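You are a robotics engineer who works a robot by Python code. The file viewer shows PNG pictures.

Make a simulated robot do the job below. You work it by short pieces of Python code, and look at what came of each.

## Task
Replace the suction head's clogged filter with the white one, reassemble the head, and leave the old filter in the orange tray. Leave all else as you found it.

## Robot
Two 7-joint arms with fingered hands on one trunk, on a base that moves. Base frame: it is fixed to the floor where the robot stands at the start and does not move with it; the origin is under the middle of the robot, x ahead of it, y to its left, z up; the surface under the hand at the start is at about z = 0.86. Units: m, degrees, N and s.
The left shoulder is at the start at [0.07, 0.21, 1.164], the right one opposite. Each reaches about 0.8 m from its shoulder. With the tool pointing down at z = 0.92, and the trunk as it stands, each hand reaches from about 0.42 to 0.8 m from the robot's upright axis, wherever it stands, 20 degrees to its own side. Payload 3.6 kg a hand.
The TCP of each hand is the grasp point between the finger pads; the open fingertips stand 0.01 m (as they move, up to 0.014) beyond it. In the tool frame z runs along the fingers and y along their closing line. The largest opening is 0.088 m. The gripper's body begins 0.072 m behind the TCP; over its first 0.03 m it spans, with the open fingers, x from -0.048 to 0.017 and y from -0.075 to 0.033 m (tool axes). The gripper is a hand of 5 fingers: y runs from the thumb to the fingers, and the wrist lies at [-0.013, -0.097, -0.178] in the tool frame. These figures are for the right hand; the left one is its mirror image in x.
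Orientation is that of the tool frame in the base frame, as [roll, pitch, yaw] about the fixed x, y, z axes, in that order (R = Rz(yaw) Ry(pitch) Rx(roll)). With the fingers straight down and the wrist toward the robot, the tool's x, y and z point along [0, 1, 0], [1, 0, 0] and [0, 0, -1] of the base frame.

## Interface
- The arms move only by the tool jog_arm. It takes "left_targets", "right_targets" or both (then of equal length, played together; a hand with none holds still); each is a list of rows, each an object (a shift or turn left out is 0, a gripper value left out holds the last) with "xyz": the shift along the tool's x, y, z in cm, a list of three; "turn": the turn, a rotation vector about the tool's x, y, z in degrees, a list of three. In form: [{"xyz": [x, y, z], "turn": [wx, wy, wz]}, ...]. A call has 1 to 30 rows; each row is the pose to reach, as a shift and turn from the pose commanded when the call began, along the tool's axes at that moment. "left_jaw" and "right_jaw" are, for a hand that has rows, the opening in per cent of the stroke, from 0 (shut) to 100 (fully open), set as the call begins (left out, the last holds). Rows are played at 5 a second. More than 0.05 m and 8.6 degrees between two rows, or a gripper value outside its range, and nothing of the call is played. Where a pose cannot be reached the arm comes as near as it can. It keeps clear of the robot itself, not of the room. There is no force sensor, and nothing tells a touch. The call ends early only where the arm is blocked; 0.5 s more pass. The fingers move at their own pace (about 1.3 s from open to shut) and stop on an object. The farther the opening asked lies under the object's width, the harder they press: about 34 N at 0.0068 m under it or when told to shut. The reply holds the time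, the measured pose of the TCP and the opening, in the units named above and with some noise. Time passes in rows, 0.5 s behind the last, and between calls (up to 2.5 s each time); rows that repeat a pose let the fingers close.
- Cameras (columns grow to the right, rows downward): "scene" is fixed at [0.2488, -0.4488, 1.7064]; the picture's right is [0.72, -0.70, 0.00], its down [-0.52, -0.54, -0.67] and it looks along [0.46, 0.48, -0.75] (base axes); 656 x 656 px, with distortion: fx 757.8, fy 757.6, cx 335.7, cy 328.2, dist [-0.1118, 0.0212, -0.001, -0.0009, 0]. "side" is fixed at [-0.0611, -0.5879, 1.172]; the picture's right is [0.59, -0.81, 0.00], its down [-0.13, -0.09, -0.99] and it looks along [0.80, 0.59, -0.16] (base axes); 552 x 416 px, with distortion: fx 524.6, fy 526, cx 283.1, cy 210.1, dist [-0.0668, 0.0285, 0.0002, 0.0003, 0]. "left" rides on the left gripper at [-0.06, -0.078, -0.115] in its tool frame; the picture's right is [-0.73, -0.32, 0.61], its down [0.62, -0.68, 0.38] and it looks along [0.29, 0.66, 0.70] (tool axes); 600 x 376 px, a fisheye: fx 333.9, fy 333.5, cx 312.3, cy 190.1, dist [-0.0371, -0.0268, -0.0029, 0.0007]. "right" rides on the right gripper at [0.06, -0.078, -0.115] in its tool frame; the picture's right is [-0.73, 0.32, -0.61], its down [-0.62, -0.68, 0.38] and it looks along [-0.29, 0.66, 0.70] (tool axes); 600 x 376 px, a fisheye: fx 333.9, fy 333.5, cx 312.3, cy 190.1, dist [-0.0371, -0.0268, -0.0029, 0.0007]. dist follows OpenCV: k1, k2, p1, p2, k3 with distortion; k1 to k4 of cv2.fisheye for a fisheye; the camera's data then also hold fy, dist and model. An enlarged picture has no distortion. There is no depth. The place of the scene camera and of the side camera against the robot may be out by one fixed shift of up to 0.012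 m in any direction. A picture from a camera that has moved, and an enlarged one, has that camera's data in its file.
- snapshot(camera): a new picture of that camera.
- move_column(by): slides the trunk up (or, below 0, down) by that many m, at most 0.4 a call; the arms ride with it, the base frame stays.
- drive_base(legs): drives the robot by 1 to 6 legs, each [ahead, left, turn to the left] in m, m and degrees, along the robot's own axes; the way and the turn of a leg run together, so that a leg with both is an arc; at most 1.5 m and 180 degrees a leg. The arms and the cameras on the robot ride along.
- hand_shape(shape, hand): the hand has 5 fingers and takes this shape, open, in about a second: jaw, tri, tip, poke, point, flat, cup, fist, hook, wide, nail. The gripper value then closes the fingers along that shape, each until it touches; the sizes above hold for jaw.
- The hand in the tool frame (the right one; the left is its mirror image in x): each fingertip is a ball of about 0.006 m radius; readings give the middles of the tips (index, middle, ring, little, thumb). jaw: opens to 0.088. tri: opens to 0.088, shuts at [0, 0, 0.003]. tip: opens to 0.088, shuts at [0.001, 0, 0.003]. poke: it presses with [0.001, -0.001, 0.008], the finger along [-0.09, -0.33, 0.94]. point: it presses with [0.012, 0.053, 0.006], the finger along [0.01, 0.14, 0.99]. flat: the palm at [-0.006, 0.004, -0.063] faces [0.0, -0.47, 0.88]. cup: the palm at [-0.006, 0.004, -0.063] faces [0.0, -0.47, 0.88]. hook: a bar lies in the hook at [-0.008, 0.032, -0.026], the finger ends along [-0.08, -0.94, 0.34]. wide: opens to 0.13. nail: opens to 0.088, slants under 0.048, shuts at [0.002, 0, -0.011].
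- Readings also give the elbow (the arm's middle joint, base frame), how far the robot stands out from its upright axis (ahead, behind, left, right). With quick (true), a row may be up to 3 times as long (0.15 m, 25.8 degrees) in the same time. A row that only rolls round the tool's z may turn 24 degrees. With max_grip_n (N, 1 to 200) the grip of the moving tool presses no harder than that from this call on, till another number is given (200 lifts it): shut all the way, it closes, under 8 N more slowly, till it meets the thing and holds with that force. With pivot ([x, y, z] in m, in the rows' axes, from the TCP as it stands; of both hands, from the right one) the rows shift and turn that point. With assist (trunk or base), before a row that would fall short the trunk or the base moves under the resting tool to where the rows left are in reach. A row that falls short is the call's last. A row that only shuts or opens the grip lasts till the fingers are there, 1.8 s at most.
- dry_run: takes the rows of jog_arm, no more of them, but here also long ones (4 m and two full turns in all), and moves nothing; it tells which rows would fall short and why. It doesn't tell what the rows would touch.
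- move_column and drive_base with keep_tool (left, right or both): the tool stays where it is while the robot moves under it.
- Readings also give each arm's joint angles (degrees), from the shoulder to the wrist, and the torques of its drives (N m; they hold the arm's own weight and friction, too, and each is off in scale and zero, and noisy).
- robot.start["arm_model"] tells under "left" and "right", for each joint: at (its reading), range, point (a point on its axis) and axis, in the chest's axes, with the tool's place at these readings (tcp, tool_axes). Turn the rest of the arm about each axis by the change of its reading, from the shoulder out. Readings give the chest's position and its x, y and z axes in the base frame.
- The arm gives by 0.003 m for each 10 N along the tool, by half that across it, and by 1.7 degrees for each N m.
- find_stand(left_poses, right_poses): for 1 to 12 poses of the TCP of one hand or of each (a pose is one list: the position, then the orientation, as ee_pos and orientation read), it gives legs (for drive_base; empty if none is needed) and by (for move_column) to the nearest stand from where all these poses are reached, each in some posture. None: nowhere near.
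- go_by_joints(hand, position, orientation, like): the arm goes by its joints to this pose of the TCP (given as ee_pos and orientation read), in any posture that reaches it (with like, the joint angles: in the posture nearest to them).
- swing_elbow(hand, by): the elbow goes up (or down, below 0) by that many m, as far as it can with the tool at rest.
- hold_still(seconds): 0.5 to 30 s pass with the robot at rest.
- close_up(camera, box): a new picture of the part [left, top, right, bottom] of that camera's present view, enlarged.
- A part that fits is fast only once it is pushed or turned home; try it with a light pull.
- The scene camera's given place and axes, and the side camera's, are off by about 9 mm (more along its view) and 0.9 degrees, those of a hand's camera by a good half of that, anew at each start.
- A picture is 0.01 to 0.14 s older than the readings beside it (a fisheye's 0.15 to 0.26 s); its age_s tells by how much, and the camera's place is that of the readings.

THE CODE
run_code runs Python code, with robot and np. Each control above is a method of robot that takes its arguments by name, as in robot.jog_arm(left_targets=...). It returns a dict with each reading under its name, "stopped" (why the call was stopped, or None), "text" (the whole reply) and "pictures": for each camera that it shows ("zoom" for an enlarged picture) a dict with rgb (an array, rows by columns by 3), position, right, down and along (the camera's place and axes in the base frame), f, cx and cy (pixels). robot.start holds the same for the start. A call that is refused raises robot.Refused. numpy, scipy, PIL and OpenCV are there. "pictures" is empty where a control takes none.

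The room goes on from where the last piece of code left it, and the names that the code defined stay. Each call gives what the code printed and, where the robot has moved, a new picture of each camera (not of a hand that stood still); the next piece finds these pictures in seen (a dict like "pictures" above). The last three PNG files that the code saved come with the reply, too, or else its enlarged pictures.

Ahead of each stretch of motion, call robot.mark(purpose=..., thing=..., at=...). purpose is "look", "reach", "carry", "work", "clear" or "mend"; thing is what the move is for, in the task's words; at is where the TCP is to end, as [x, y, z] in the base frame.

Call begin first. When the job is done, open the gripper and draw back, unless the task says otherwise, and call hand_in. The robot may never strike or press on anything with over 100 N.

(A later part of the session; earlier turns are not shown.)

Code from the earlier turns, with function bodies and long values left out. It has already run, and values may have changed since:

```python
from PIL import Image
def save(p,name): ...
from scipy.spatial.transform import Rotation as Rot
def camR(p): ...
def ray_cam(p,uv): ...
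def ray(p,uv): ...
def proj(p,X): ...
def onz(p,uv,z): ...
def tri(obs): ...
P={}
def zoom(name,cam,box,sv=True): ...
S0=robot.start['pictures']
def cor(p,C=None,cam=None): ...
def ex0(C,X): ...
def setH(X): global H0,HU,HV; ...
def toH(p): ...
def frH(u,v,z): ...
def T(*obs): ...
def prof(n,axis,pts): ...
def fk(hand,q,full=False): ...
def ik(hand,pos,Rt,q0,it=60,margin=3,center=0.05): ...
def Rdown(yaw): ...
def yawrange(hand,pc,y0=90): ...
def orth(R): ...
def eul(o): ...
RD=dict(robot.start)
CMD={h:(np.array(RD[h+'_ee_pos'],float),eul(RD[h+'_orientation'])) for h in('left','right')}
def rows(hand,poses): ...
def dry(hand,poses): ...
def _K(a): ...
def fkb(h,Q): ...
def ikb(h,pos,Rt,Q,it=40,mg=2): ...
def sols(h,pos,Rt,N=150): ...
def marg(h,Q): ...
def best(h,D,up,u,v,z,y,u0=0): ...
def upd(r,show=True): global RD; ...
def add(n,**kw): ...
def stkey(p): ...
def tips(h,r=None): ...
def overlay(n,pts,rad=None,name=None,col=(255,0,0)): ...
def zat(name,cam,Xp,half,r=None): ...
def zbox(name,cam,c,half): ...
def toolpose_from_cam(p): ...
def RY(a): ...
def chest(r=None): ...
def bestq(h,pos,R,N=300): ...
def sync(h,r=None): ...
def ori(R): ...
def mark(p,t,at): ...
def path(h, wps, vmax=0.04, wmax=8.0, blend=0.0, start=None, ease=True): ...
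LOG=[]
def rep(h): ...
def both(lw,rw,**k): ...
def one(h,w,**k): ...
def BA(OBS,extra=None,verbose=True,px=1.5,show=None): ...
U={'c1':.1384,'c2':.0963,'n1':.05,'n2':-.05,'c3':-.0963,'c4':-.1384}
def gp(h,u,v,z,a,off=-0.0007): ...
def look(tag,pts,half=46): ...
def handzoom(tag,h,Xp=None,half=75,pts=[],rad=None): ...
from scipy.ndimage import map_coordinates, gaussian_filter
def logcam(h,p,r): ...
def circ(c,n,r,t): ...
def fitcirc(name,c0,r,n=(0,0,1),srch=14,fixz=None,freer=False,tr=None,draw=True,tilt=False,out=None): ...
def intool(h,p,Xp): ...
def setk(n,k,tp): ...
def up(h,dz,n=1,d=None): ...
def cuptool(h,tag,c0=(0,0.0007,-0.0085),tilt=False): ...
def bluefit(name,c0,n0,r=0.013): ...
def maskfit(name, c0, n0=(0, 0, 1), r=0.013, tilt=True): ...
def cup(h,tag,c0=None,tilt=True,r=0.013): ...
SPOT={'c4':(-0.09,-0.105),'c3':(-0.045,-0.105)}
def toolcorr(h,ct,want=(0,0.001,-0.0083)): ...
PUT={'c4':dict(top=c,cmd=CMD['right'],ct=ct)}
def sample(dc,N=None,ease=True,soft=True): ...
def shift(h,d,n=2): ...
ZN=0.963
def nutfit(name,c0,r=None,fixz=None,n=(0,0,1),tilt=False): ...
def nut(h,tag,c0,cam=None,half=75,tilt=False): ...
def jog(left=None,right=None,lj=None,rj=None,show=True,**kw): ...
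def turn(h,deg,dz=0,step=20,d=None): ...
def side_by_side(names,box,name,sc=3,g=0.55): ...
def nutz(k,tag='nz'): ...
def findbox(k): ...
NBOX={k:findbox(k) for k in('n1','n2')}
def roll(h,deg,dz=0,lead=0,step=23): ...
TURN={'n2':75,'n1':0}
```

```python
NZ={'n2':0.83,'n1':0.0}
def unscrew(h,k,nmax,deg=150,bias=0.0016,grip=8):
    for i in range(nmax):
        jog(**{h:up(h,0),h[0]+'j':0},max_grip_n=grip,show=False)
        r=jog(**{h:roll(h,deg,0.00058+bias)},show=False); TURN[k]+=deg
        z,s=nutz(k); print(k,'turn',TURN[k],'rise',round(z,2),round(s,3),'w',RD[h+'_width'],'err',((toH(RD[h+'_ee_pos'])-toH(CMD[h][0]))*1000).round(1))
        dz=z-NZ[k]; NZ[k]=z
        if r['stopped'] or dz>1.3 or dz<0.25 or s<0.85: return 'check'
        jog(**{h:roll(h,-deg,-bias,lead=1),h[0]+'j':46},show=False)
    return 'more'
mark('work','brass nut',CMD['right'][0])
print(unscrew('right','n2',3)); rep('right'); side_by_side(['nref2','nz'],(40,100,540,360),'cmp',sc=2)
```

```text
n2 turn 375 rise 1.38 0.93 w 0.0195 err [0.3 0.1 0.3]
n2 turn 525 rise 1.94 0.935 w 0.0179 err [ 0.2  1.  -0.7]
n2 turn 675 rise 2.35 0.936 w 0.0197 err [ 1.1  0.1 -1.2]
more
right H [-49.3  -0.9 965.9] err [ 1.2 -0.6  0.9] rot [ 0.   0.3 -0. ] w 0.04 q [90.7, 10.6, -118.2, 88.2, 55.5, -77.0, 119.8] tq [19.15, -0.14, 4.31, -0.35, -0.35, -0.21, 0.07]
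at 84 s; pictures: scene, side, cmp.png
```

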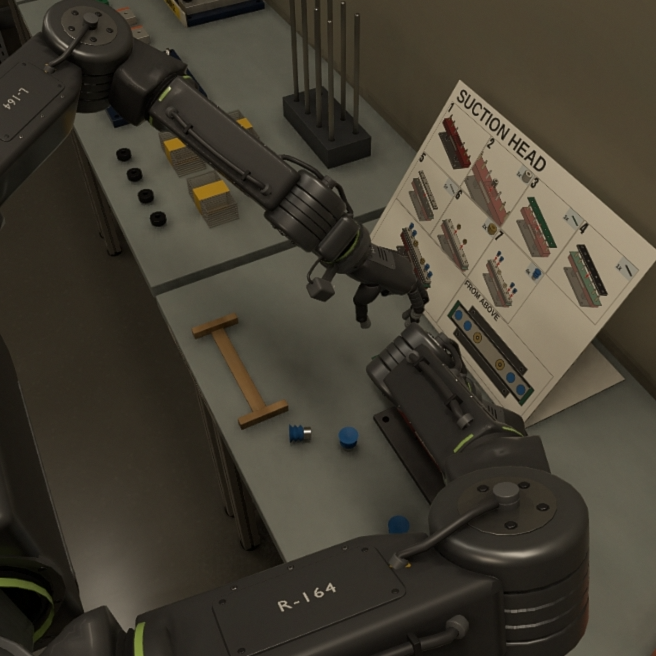

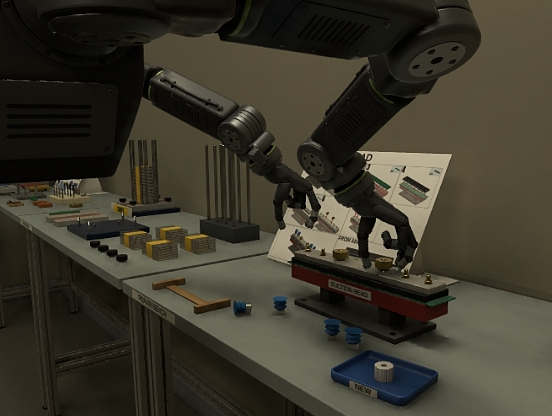

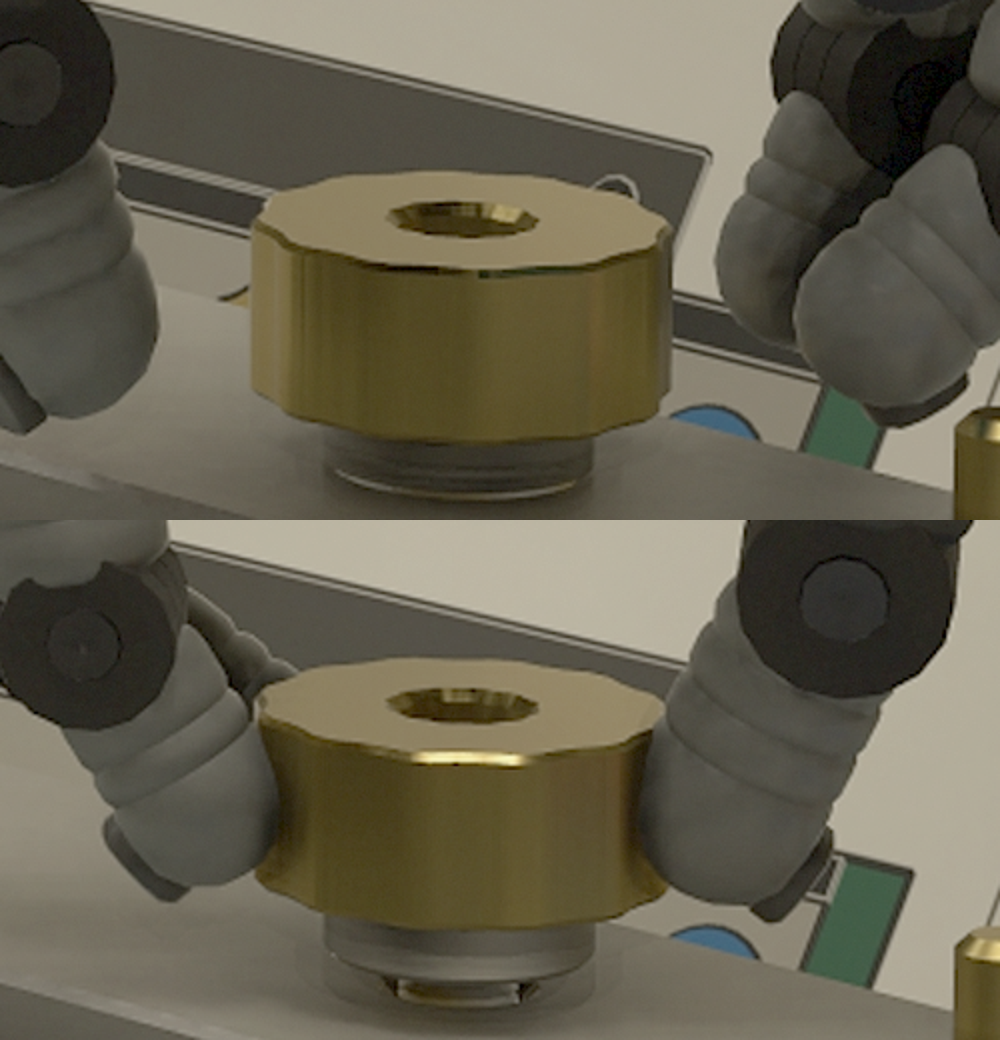

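```python
def unscrew(h,k,nmax,deg=150,bias=0.0016,grip=8):
    for i in range(nmax):
        jog(**{h:up(h,0),h[0]+'j':0},max_grip_n=grip,show=False)
        r=jog(**{h:roll(h,deg,0.00125*deg/360+bias)},show=False); TURN[k]+=deg
        z,s=nutz(k); print(k,'turn',TURN[k],'rise',round(z,2),round(s,3),'w',RD[h+'_width'],'err',((toH(RD[h+'_ee_pos'])-toH(CMD[h][0]))*1000).round(1))
        dz=z-NZ[k]; NZ[k]=z
        if r['stopped'] or dz>1.0 or dz<0.25 or s<0.85: return 'check'
        jog(**{h:roll(h,-deg,-bias,lead=1),h[0]+'j':46},show=False)
    return 'more'
mark('work','brass nut',CMD['right'][0])
print(unscrew('right','n2',5)); rep('right'); side_by_side(['nref2','nz'],(40,100,540,360),'cmp',sc=2)
```

```text
n2 turn 825 rise 2.9 0.936 w 0.019 err [ 0.3 -0.6  0.1]
n2 turn 975 rise 3.46 0.937 w 0.0203 err [-0.5  0.4 -1.9]
n2 turn 1125 rise 4.01 0.942 w 0.0222 err [ 0.6 -0.4 -1.3]
n2 turn 1275 rise 4.42 0.948 w 0.023 err [ 0.8  0.4 -1.3]
n2 turn 1425 rise 4.98 0.933 w 0.0195 err [-0.1  0.8 -0. ]
more
right H [-48.9  -0.1 966.8] err [ 1.6  0.2 -0.8] rot [ 0.  -0.   0.4] w 0.04 q [92.5, 10.2, -119.2, 88.9, 56.8, -76.6, 120.2] tq [19.47, 0.23, 4.38, -0.31, -0.35, -0.23, 0.05]
at 125 s; pictures: scene, side, cmp.png
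```

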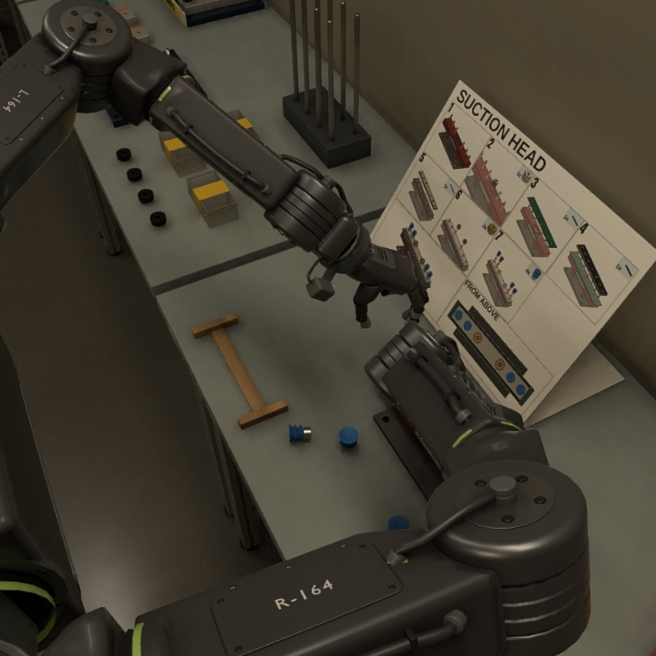

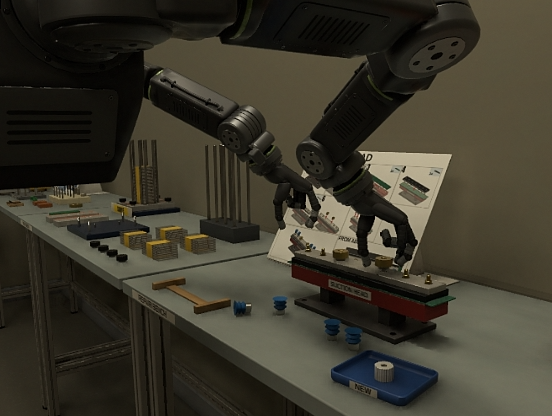

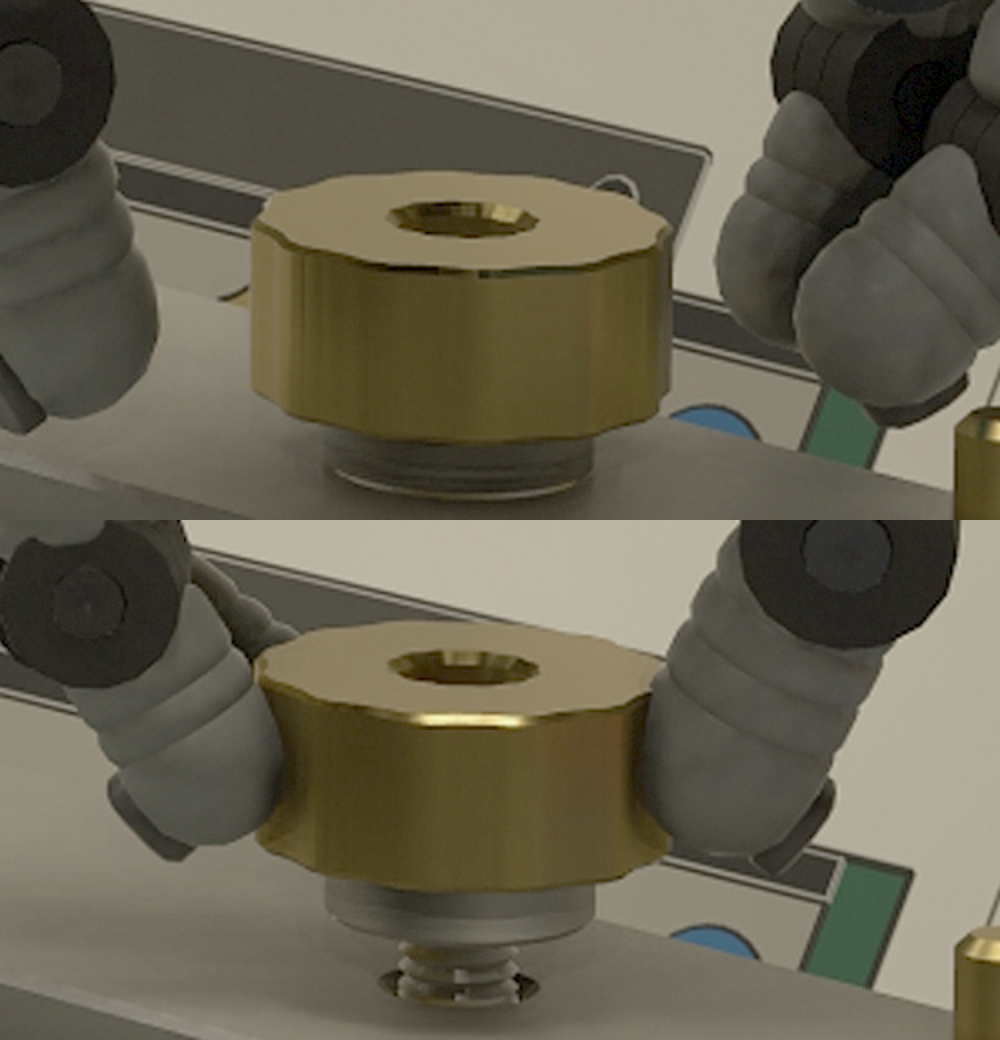

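```python
mark('work','brass nut',CMD['right'][0])
print(unscrew('right','n2',5)); rep('right'); side_by_side(['nref2','nz'],(40,60,540,360),'cmp',sc=2)
```

```text
n2 turn 1575 rise 6.64 0.941 w 0.0212 err [-0.6  0.7 -1.2]
check
right H [-51.2   0.4 968.6] err [-0.6  0.7 -1.2] rot [ 0.3  0.2 -0.1] w 0.0212 q [78.1, 13.6, -96.0, 48.8, 125.4, -75.1, -94.3] tq [21.68, -0.24, 3.95, 0.25, 0.23, -0.25, 0.03]
at 129 s; pictures: scene, right, side, cmp.png
```

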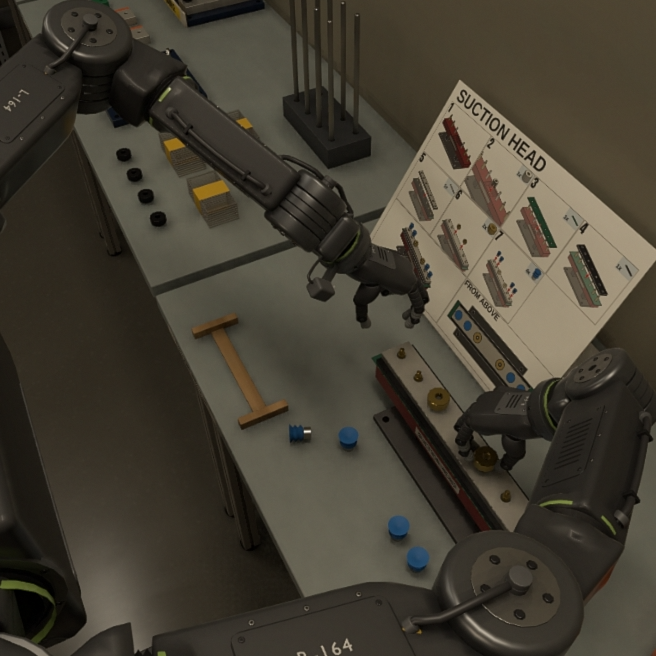

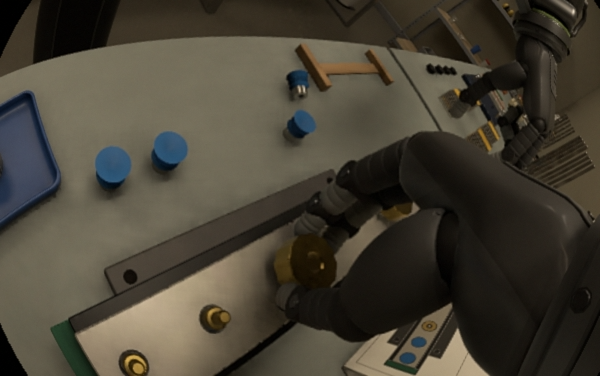

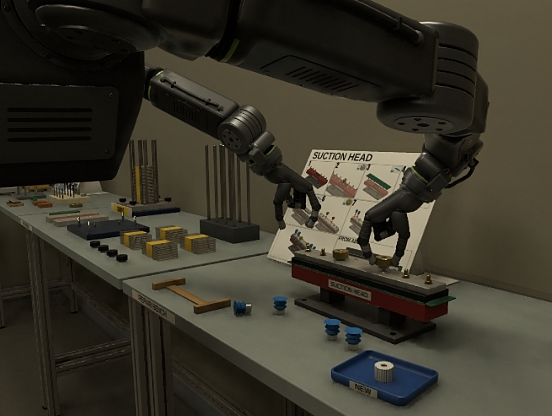

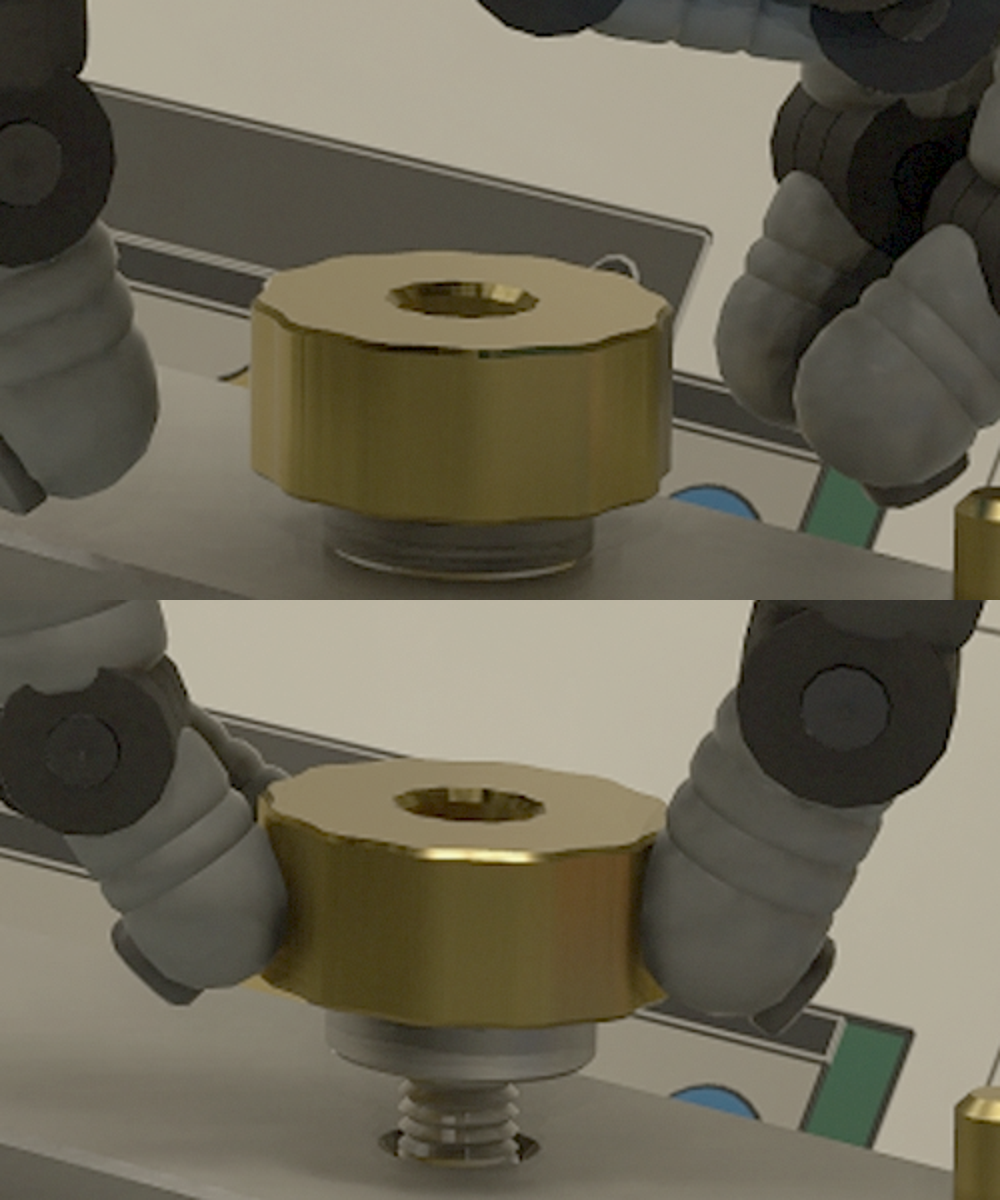

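```python
def nut(h,tag,c0=None,cam=None,half=75,tilt=False):
    cam=cam or h
    if c0 is None: c0=CMD[h][0]+CMD[h][1]@np.array([0,0.001,-0.0025])
    zat(tag,cam,c0,half); c,r,nn,e,ph,hm=nutfit(tag,c0,r=0.01345,tilt=tilt)
    ct=intool(cam,P[tag],c) if cam in('left','right') else np.zeros(3)
    print(cam,'nut H',(toH(c)*1000).round(1),'tool',(ct*1000).round(1),'tilt',np.degrees(np.arcsin([nn@HU,nn@HV])).round(1),'res',round(e,2),'phase',round(ph,1),hm[12]); return c,nn,ct,ph
o=nut('right','n8r',tilt=True)
SPOT['n2']=(0.0,-0.105)
pR,RR=CMD['right']; g=gp('right',*SPOT['n2'],0.881,20)
pull=[(pR+[0,0,z],RR) for z in(0.002,0.006,0.012)]
mark('carry','brass nut',g[0])
jog(right=pull)
o=nut('right','n9r',tilt=True); zat('n9d','side',frH(U['n2'],0,0.966),23); overlay('n9d',[])
```

```text
right nut H [-48.7  -1.7 973. ] tool [-0.5  1.8 -2.2] tilt [0.3 1.2] res 0.67 phase 2.2 0.23
right H [-51.4  -0.3 981.1] err [-0.8  0.  -0.7] rot [ 0.1  0.1 -0. ] w 0.0212 q [79.1, 14.2, -95.6, 50.0, 125.2, -75.8, -93.0] tq [21.74, 0.26, 4.43, 0.79, 0.4, -0.15, 0.09]
right nut H [-51.4   0.6 985.6] tool [ 0.7 -0.4 -4.6] tilt [0.8 2.9] res 0.71 phase 1.6 0.3
at 130 s; pictures: scene, right, side, n8r.png, n9r.png, n9d.png
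```

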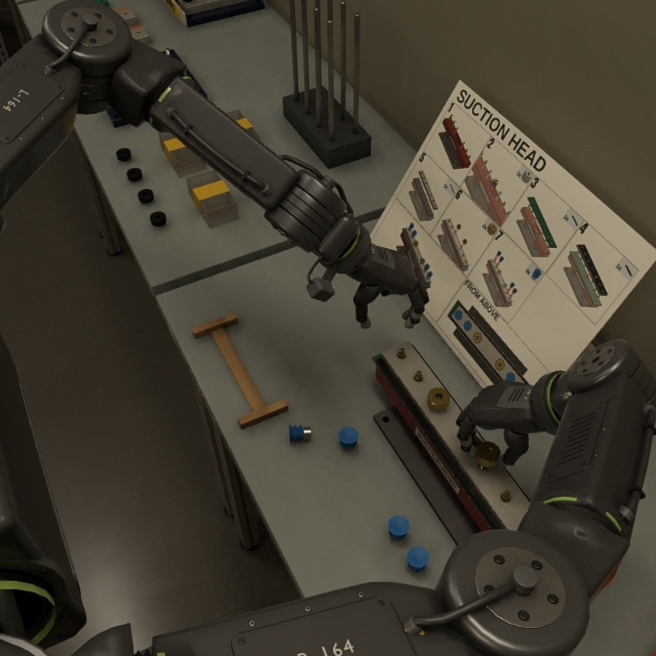

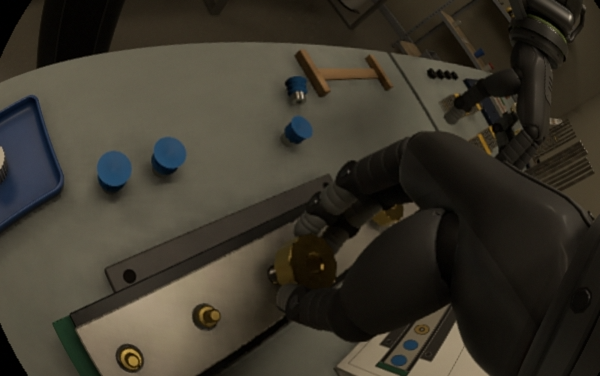

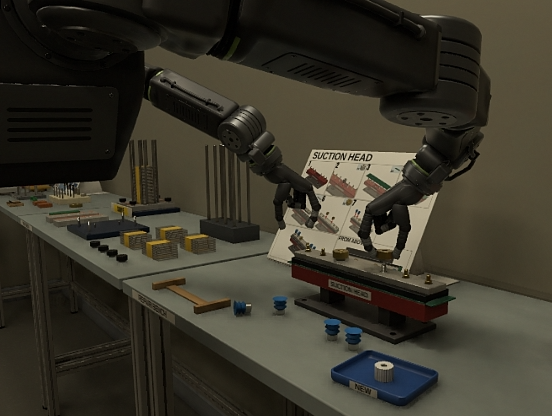

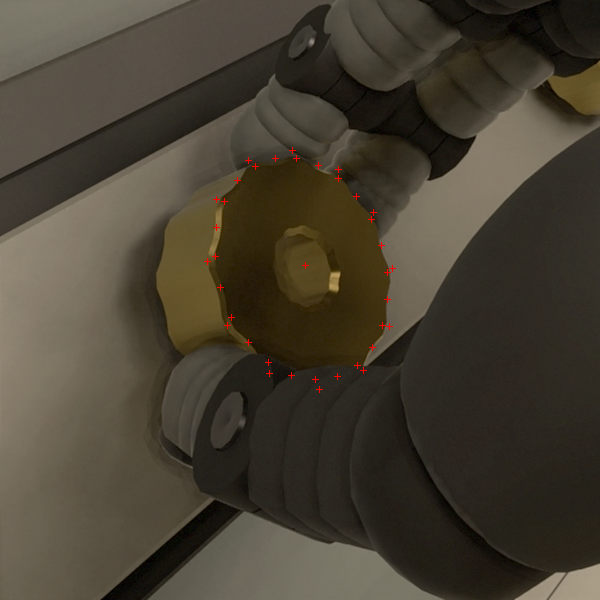

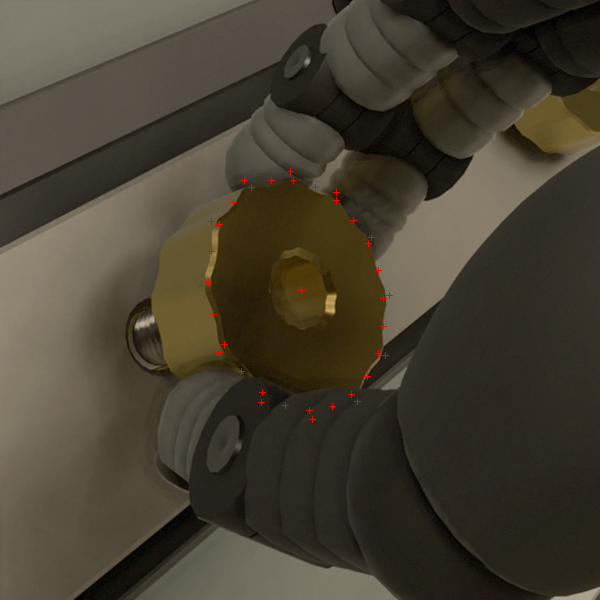

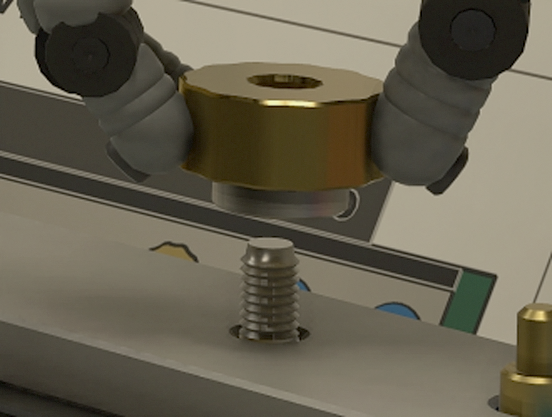

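```python
pR,RR=CMD['right']; g=gp('right',*SPOT['n2'],0.8795,20)
Rr=sample(path('right',[(pR+[0,0,0.015],RY(112)),(np.r_[g[0][:2],0.995],RY(45)),g],vmax=0.03,blend=[0.01,0.05]))
print(len(Rr),dry('right',Rr)['text'][:80])
mark('carry','brass nut',g[0])
jog(right=Rr)
c,nn,ct,ph=nut('right','n10r',tilt=True); zat('n10d','side',c-[0,0,0.008],23); overlay('n10d',[])
```

```text
15 every row is in reach
right fingertips at the last pose, as now bent (base frame
right H [  -0.4 -106.   880.5] err [-0.1 -0.3  1. ] rot [-0.1  0.1  0.2] w 0.0219 q [70.2, 21.5, -111.1, 104.9, 22.9, -62.4, 88.5] tq [15.66, -0.75, 5.07, 1.57, -0.53, -0.05, 0.04]
right nut H [  -0.6 -101.4  880.4] tool [-2.   3.4  0.4] tilt [1.2 0.6] res 0.72 phase 21.0 0.17
at 134 s; pictures: scene, right, side, n10r.png, n10d.png
```

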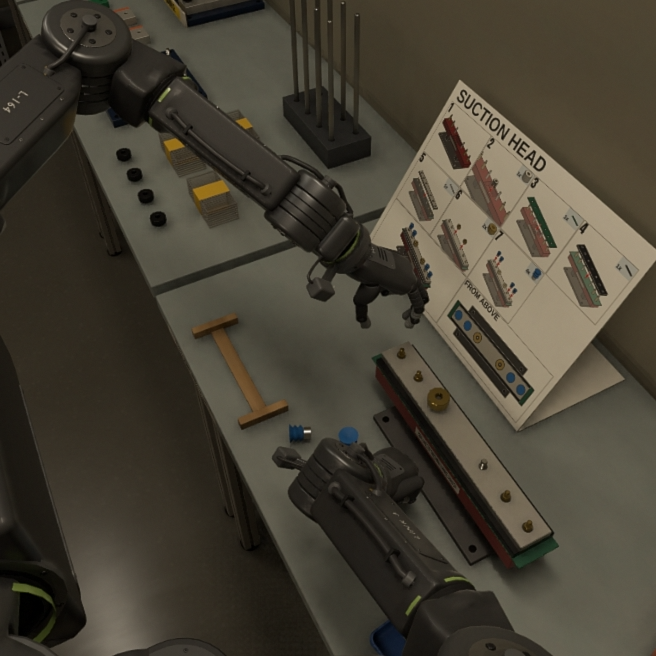

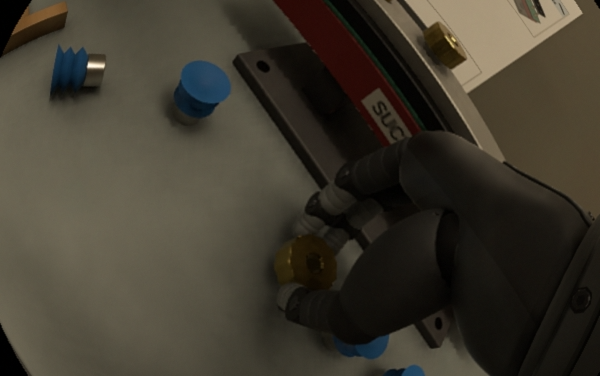

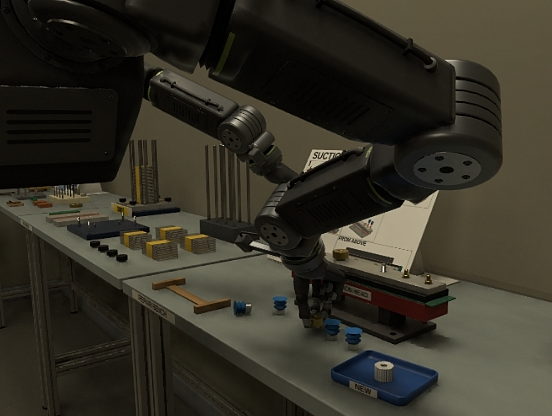

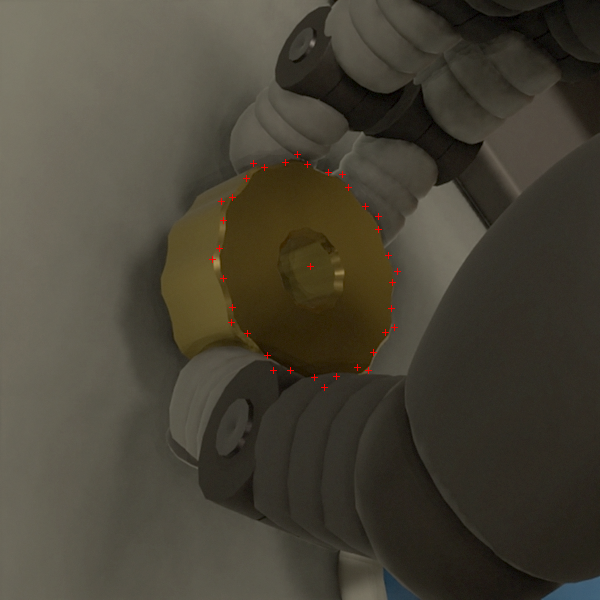

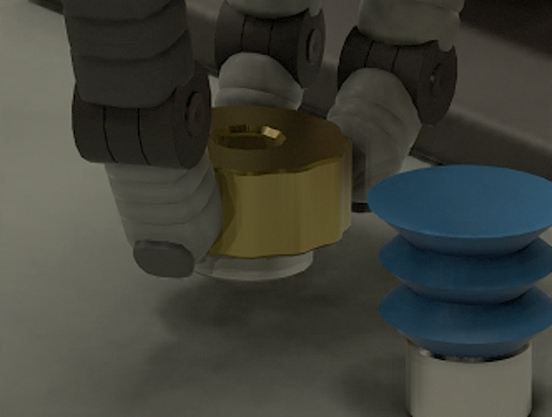

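```python
x,e=tri([(cor(P['n10r']),proj(cor(P['n10r']),c)[0]),(cor(P['n10d']),(249,133))]); print(toH(x)*1000,e,intool('right',P['n10r'],x)*1000)
dz=0.8778-x[2]; print(dz)
mark('carry','brass nut',CMD['right'][0]+[0,0,dz])
jog(right=shift('right',[0,0,dz],2),show=False)
mark('clear','brass nut',CMD['right'][0])
jog(right=up('right',0),rj=48)
c,nn,ct,ph=nut('right','n11r'); PUT['n2']=dict(top=c,cmd=CMD['right'],ct=ct); zat('n11d','side',c-[0,0,0.008],23); overlay('n11d',[])
```

```text
[   0.4814 -104.1603  883.6108] [0.0001725061883588238, 0.00017250618835888234] [-0.0669  1.0933 -2.8306]
-0.005810794189342272
right H [  -1.2 -106.4  874.5] err [-1.  -0.8  0.8] rot [-0.1  0.1  0.2] w 0.0414 q [69.4, 21.4, -111.2, 104.2, 22.2, -62.0, 88.6] tq [15.35, -0.41, 4.55, 1.94, -0.43, 0.0, -0.04]
right nut H [  -1.8 -106.6  876.3] tool [-0.5  0.9 -1.4] tilt [0. 0.] res 0.63 phase 20.1 0.29
at 136 s; pictures: scene, right, side, n11r.png, n11d.png
```

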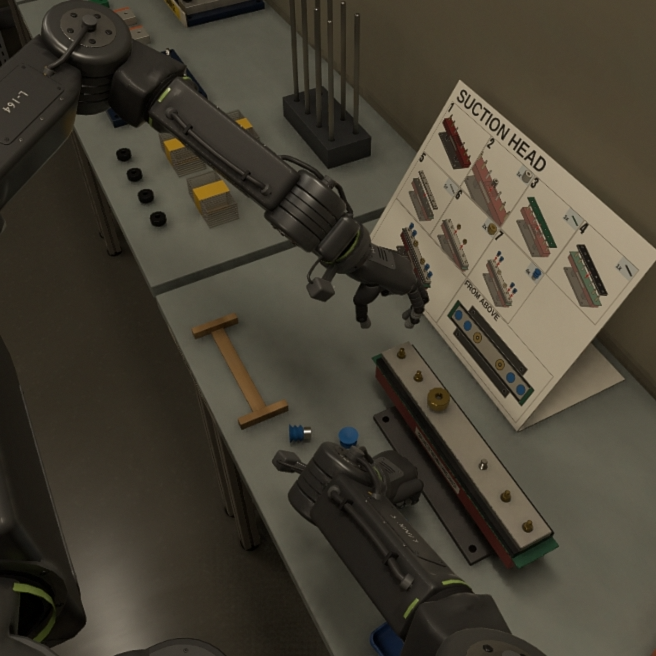

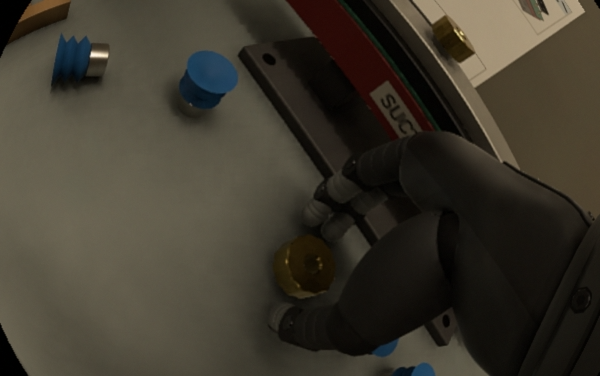

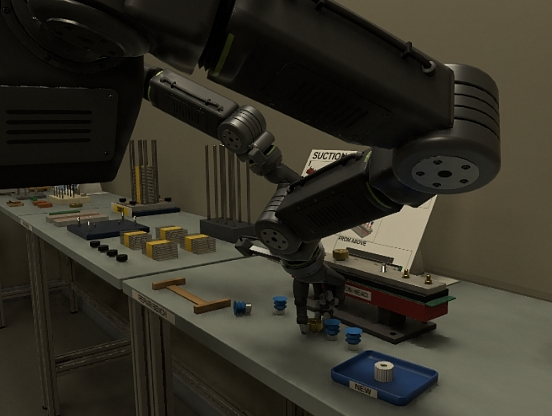

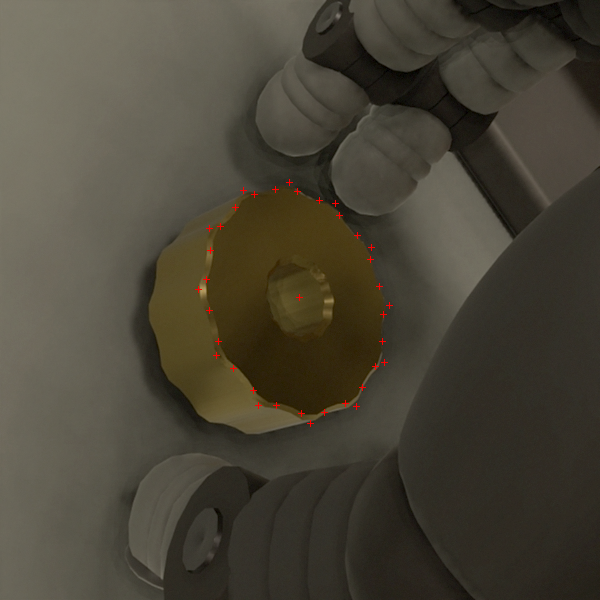

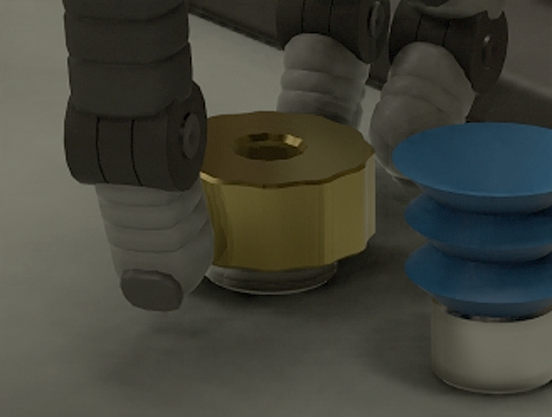

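```python
def armpts(h,q):
    c,A=chest(); p,R,pts,axs=fkb(h,np.array([q],float)); return np.array([toH(c+A@x) for x in list(pts[0])+[p[0]]])
print(armpts('right',[78.1,13.6,-96.0,48.8,125.4,-75.1,-94.3]))
sc=cor(dict(S0['scene'],cam='scene')); sd=cor(dict(S0['side'],cam='side'))
print('board',toH(onz(sc,(367,243),0.86)),toH(onz(sc,(519,430),0.86)),toH(tri([(sc,(461,80)),(sd,(311,150))])[0]))
pL,RL=CMD['left']
ps=[gp('left',U['n1'],0,0.995,120,off=0),gp('left',U['n1'],0,ZN,120,off=0)]+[gp('left',U['n1'],0,ZN,a,off=0) for a in range(110,-41,-10)]
print(dry('left',ps)['text'].split('\n')[0][:400])
```

```text
[[-0.1557 -0.4854  1.2862]
 [-0.2236 -0.486   1.2863]
 [-0.2458 -0.3986  1.2678]
 [-0.2698 -0.1886  1.2201]
 [-0.2409 -0.0986  1.1956]
 [-0.1287  0.0571  1.1467]
 [-0.0998  0.0405  1.1029]
 [-0.0505 -0.0022  0.9692]]
board [0.4336 0.1134 0.86  ] [0.0129 0.1178 0.86  ] [0.4356 0.2628 1.1239]
every row is in reach
at 136 s; pictures: scene, side
```

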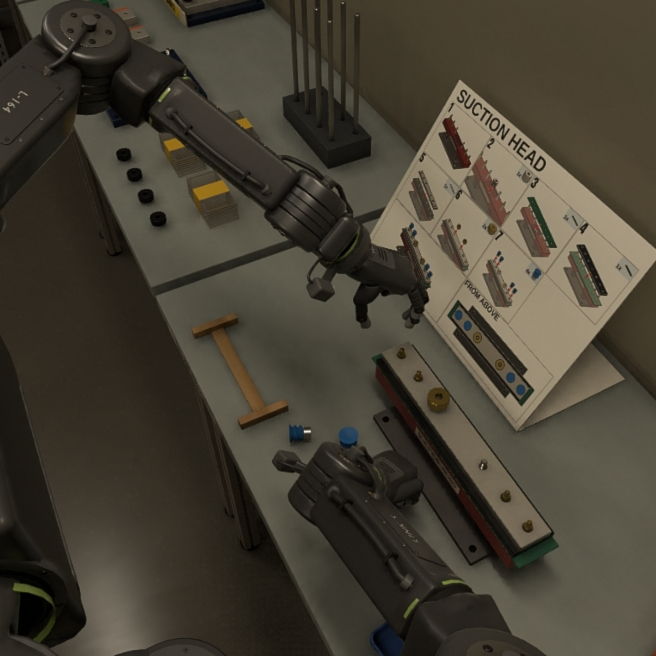

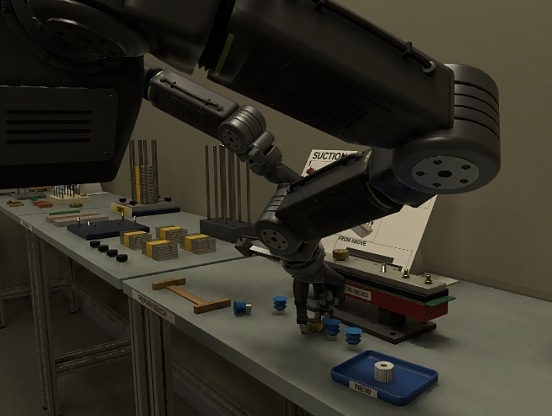

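```python
pR,RR=CMD['right']; g=gp('right',-0.215,-0.02,1.0,50,off=0)
Rr=sample(path('right',[(np.r_[pR[:2],0.99],RR),g],vmax=0.035,blend=0.05))
pL,RL=CMD['left']; gl=gp('left',U['n1'],0,ZN,122,off=0)
L=sample(path('left',[(gl[0]+[0,0,0.035],RY(-112)),gl],vmax=0.03,blend=0.02))
print(len(L),len(Rr))
mark('reach','brass nut',gl[0])
jog(left=L,right=Rr,lj=48)
c,nn,ct,ph=nut('left','m1l',frH(U['n1'],0,0.966))
def raytool(h,tag,c,z):
    p=cor(P[tag]); o=np.array(p['position']); d=c-o; x=o+d*(z-o[2])/d[2]; return x,intool(h,P[tag],x)
x,ct=raytool('left','m1l',c,0.966); print(toH(x)*1000,ct*1000)
print(nutz('n1')); side_by_side(['nref1','nz'],(40,100,540,360),'cmp',sc=2)
```

```text
15 12
left H [ 49.   -0.4 964.9] err [-1.  -0.4  1.9] rot [ 0.3 -0.  -0. ] w 0.0427 q [79.1, 17.6, -98.8, 50.7, 127.5, -75.9, -97.7] tq [15.04, 0.11, 4.58, -0.97, 0.29, -0.11, 0.11]
right H [-216.6  -20.3  998.9] err [-1.6 -0.3 -1.1] rot [ 0.1 -0.2 -0.2] w 0.0417 q [96.0, 54.8, -117.6, 99.7, 96.7, -30.0, -11.1] tq [15.91, -0.33, 5.41, 0.0, 0.04, 0.28, 0.01]
left nut H [ 48.3  -0.3 966.5] tool [ 0.2  0.2 -2. ] tilt [0. 0.] res 1.11 phase 18.9 0.31
[ 47.7818  -0.2822 966.    ] [ 0.4795  0.5802 -1.5083]
(np.float64(5.8561209797831495), np.float64(0.5462732100055461))
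at 140 s; pictures: scene, right, left, side, m1l.png, cmp.png
```

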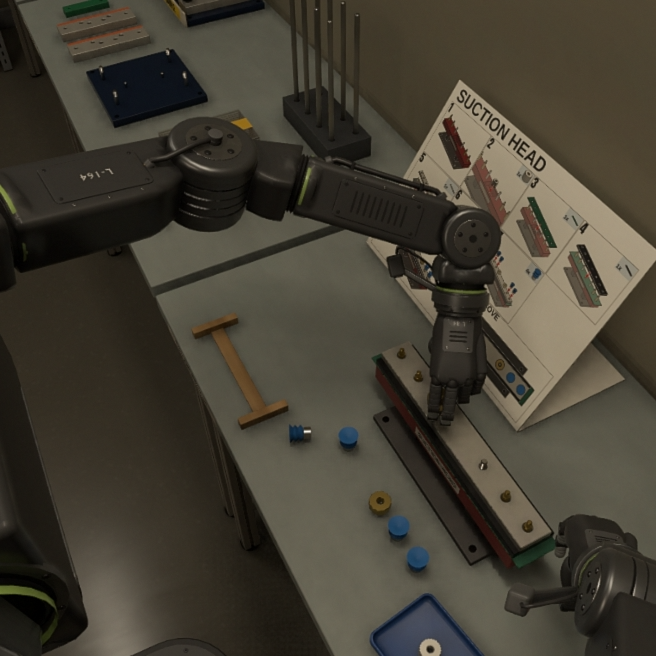

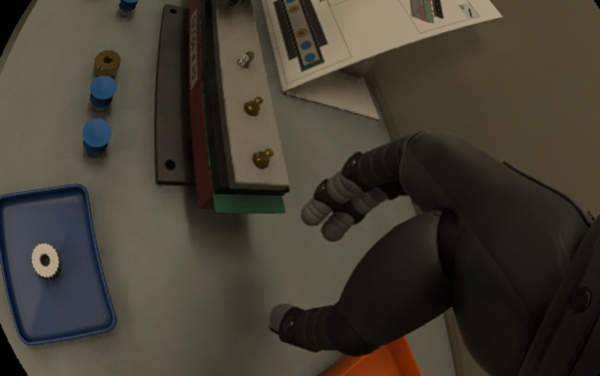

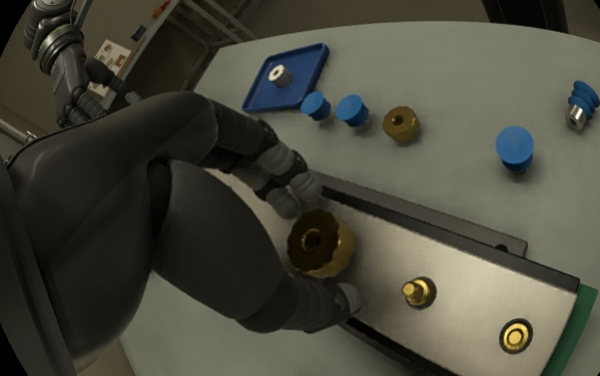

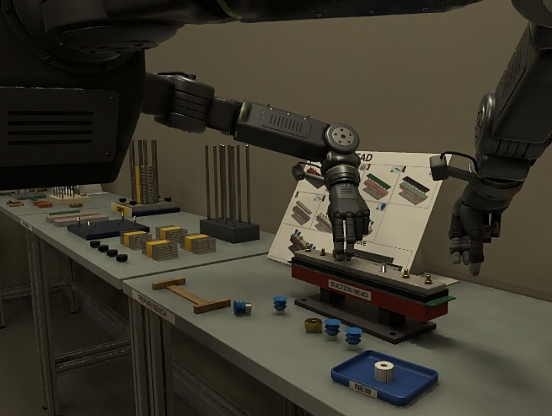

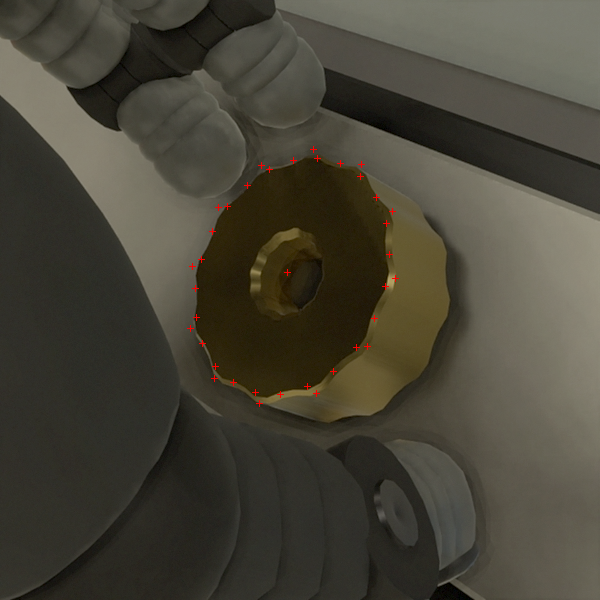

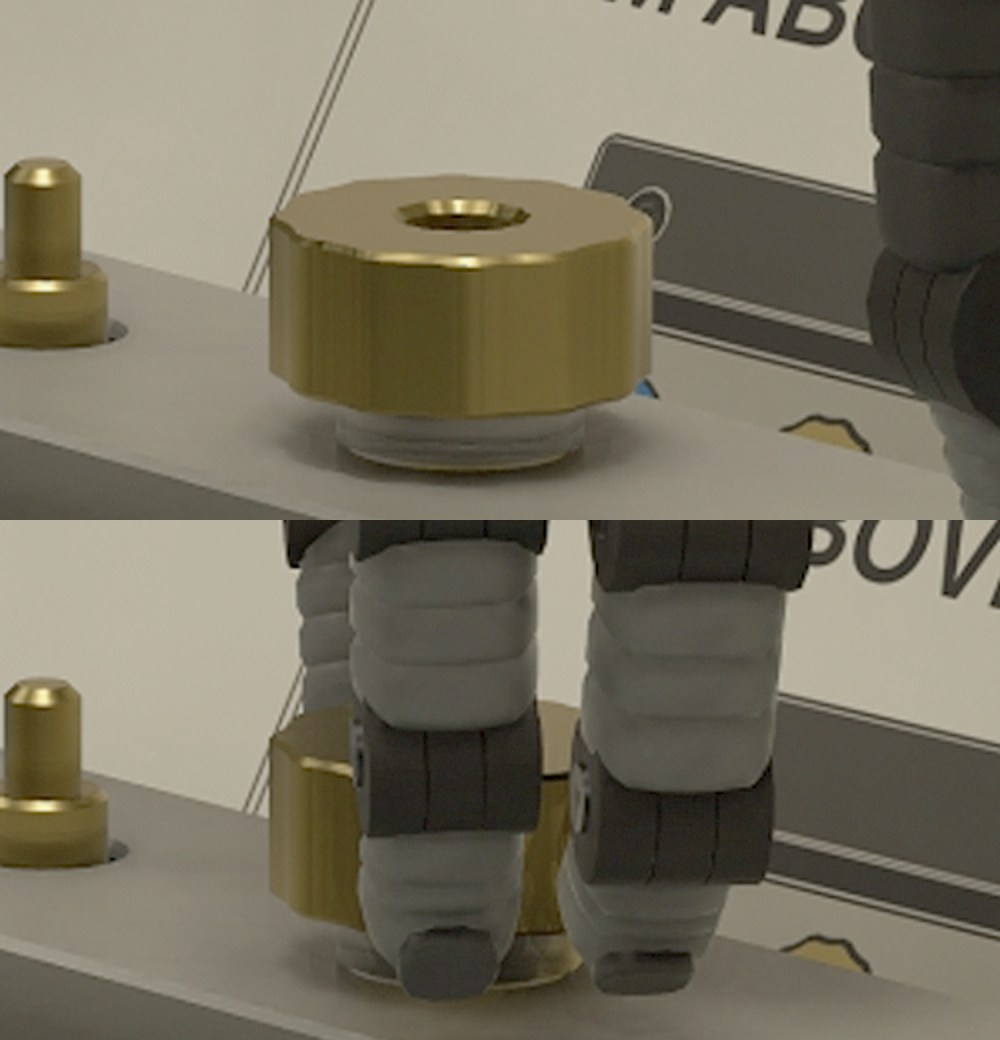

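```python
COLS={'n1':(180,200),'n2':(255,290)}
def nutz(k,tag='nz',cols=None):
    ref=P['nref'+k[1]]; p=zoom(tag,'side',NBOX[k],sv=False); c0,c1=cols or COLS[k]
    def prof(q):
        a=np.asarray(q['rgb']).astype(float)[:,c0:c1].mean(1); a=(a[:,0]-a[:,2])/(a.sum(1)+1); return gaussian_filter(a,1.0)
    a,b=prof(ref),prof(p); y0,y1=170,335; sc=[]
    for s in range(-10,150):
        lo=max(y0,s); sc.append(np.corrcoef(a[lo:y1],b[lo-s:y1-s])[0,1])
    i=int(np.nanargmax(sc)); pxmm=np.linalg.norm(np.diff(proj(cor(ref),[frH(U[k],0,0.96),frH(U[k],0,0.961)]),axis=0))
    d=0 if i in(0,len(sc)-1) else 0.5*(sc[i-1]-sc[i+1])/(sc[i-1]-2*sc[i]+sc[i+1])
    return (i+d-10)/pxmm,sc[i]
print(nutz('n1'))
mark('work','brass nut',CMD['left'][0])
jog(left=shift('left',[0,0,-0.0005],1)*3,lj=0,max_grip_n=10); print(RD['left_fingertips'])
jog(left=roll('left',158,0.0005)); TURN['n1']+=158; print(RD['left_fingertips'])
print(nutz('n1'),nutz('n1',cols=(345,362))); side_by_side(['nref1','nz'],(40,100,540,360),'cmp',sc=2)
c,nn,ct,ph=nut('left','m2l',frH(U['n1'],0,0.966))
```

```text
(np.float64(-0.0641289070144976), np.float64(0.9913504502281844))
left H [ 49.4   2.1 962.6] err [-0.6  2.1  0.1] rot [ 0.3 -0.  -0. ] w 0.0182 q [79.0, 17.6, -98.8, 50.6, 127.5, -75.8, -97.8] tq [14.83, 0.23, 3.97, -0.05, 0.49, -1.09, 0.26]
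[[-0.0062, 0.0138, 0.0035], [0.0082, 0.0116, 0.0027], [0.0209, -0.006, -0.0519], [0.0302, -0.0068, -0.0575], [0.0009, -0.0137, 0.002]]
left H [ 52.   -2.2 962.1] err [ 2.  -2.2 -0.9] rot [-0.   0.1  0.1] w 0.0168 q [92.6, 14.0, -120.4, 90.9, 57.6, -78.4, 124.7] tq [15.17, -1.8, 7.17, -2.22, -1.23, 0.65, 0.35]
[[-0.0076, 0.0143, 0.0031], [0.0078, 0.0111, 0.0033], [0.0218, -0.0037, -0.0547], [0.0314, -0.0037, -0.0602], [0.0017, -0.0132, 0.0018]]
(np.float64(13.380150668686834), np.float64(0.7046974268760071)) (np.float64(0.34954444584074224), np.float64(0.968455025078039))
left nut H [ 51.    0.3 966.4] tool [-1.7  1.  -3.6] tilt [0. 0.] res 0.69 phase 21.0 0.24
at 145 s; pictures: scene, left, side, cmp.png, m2l.png
```

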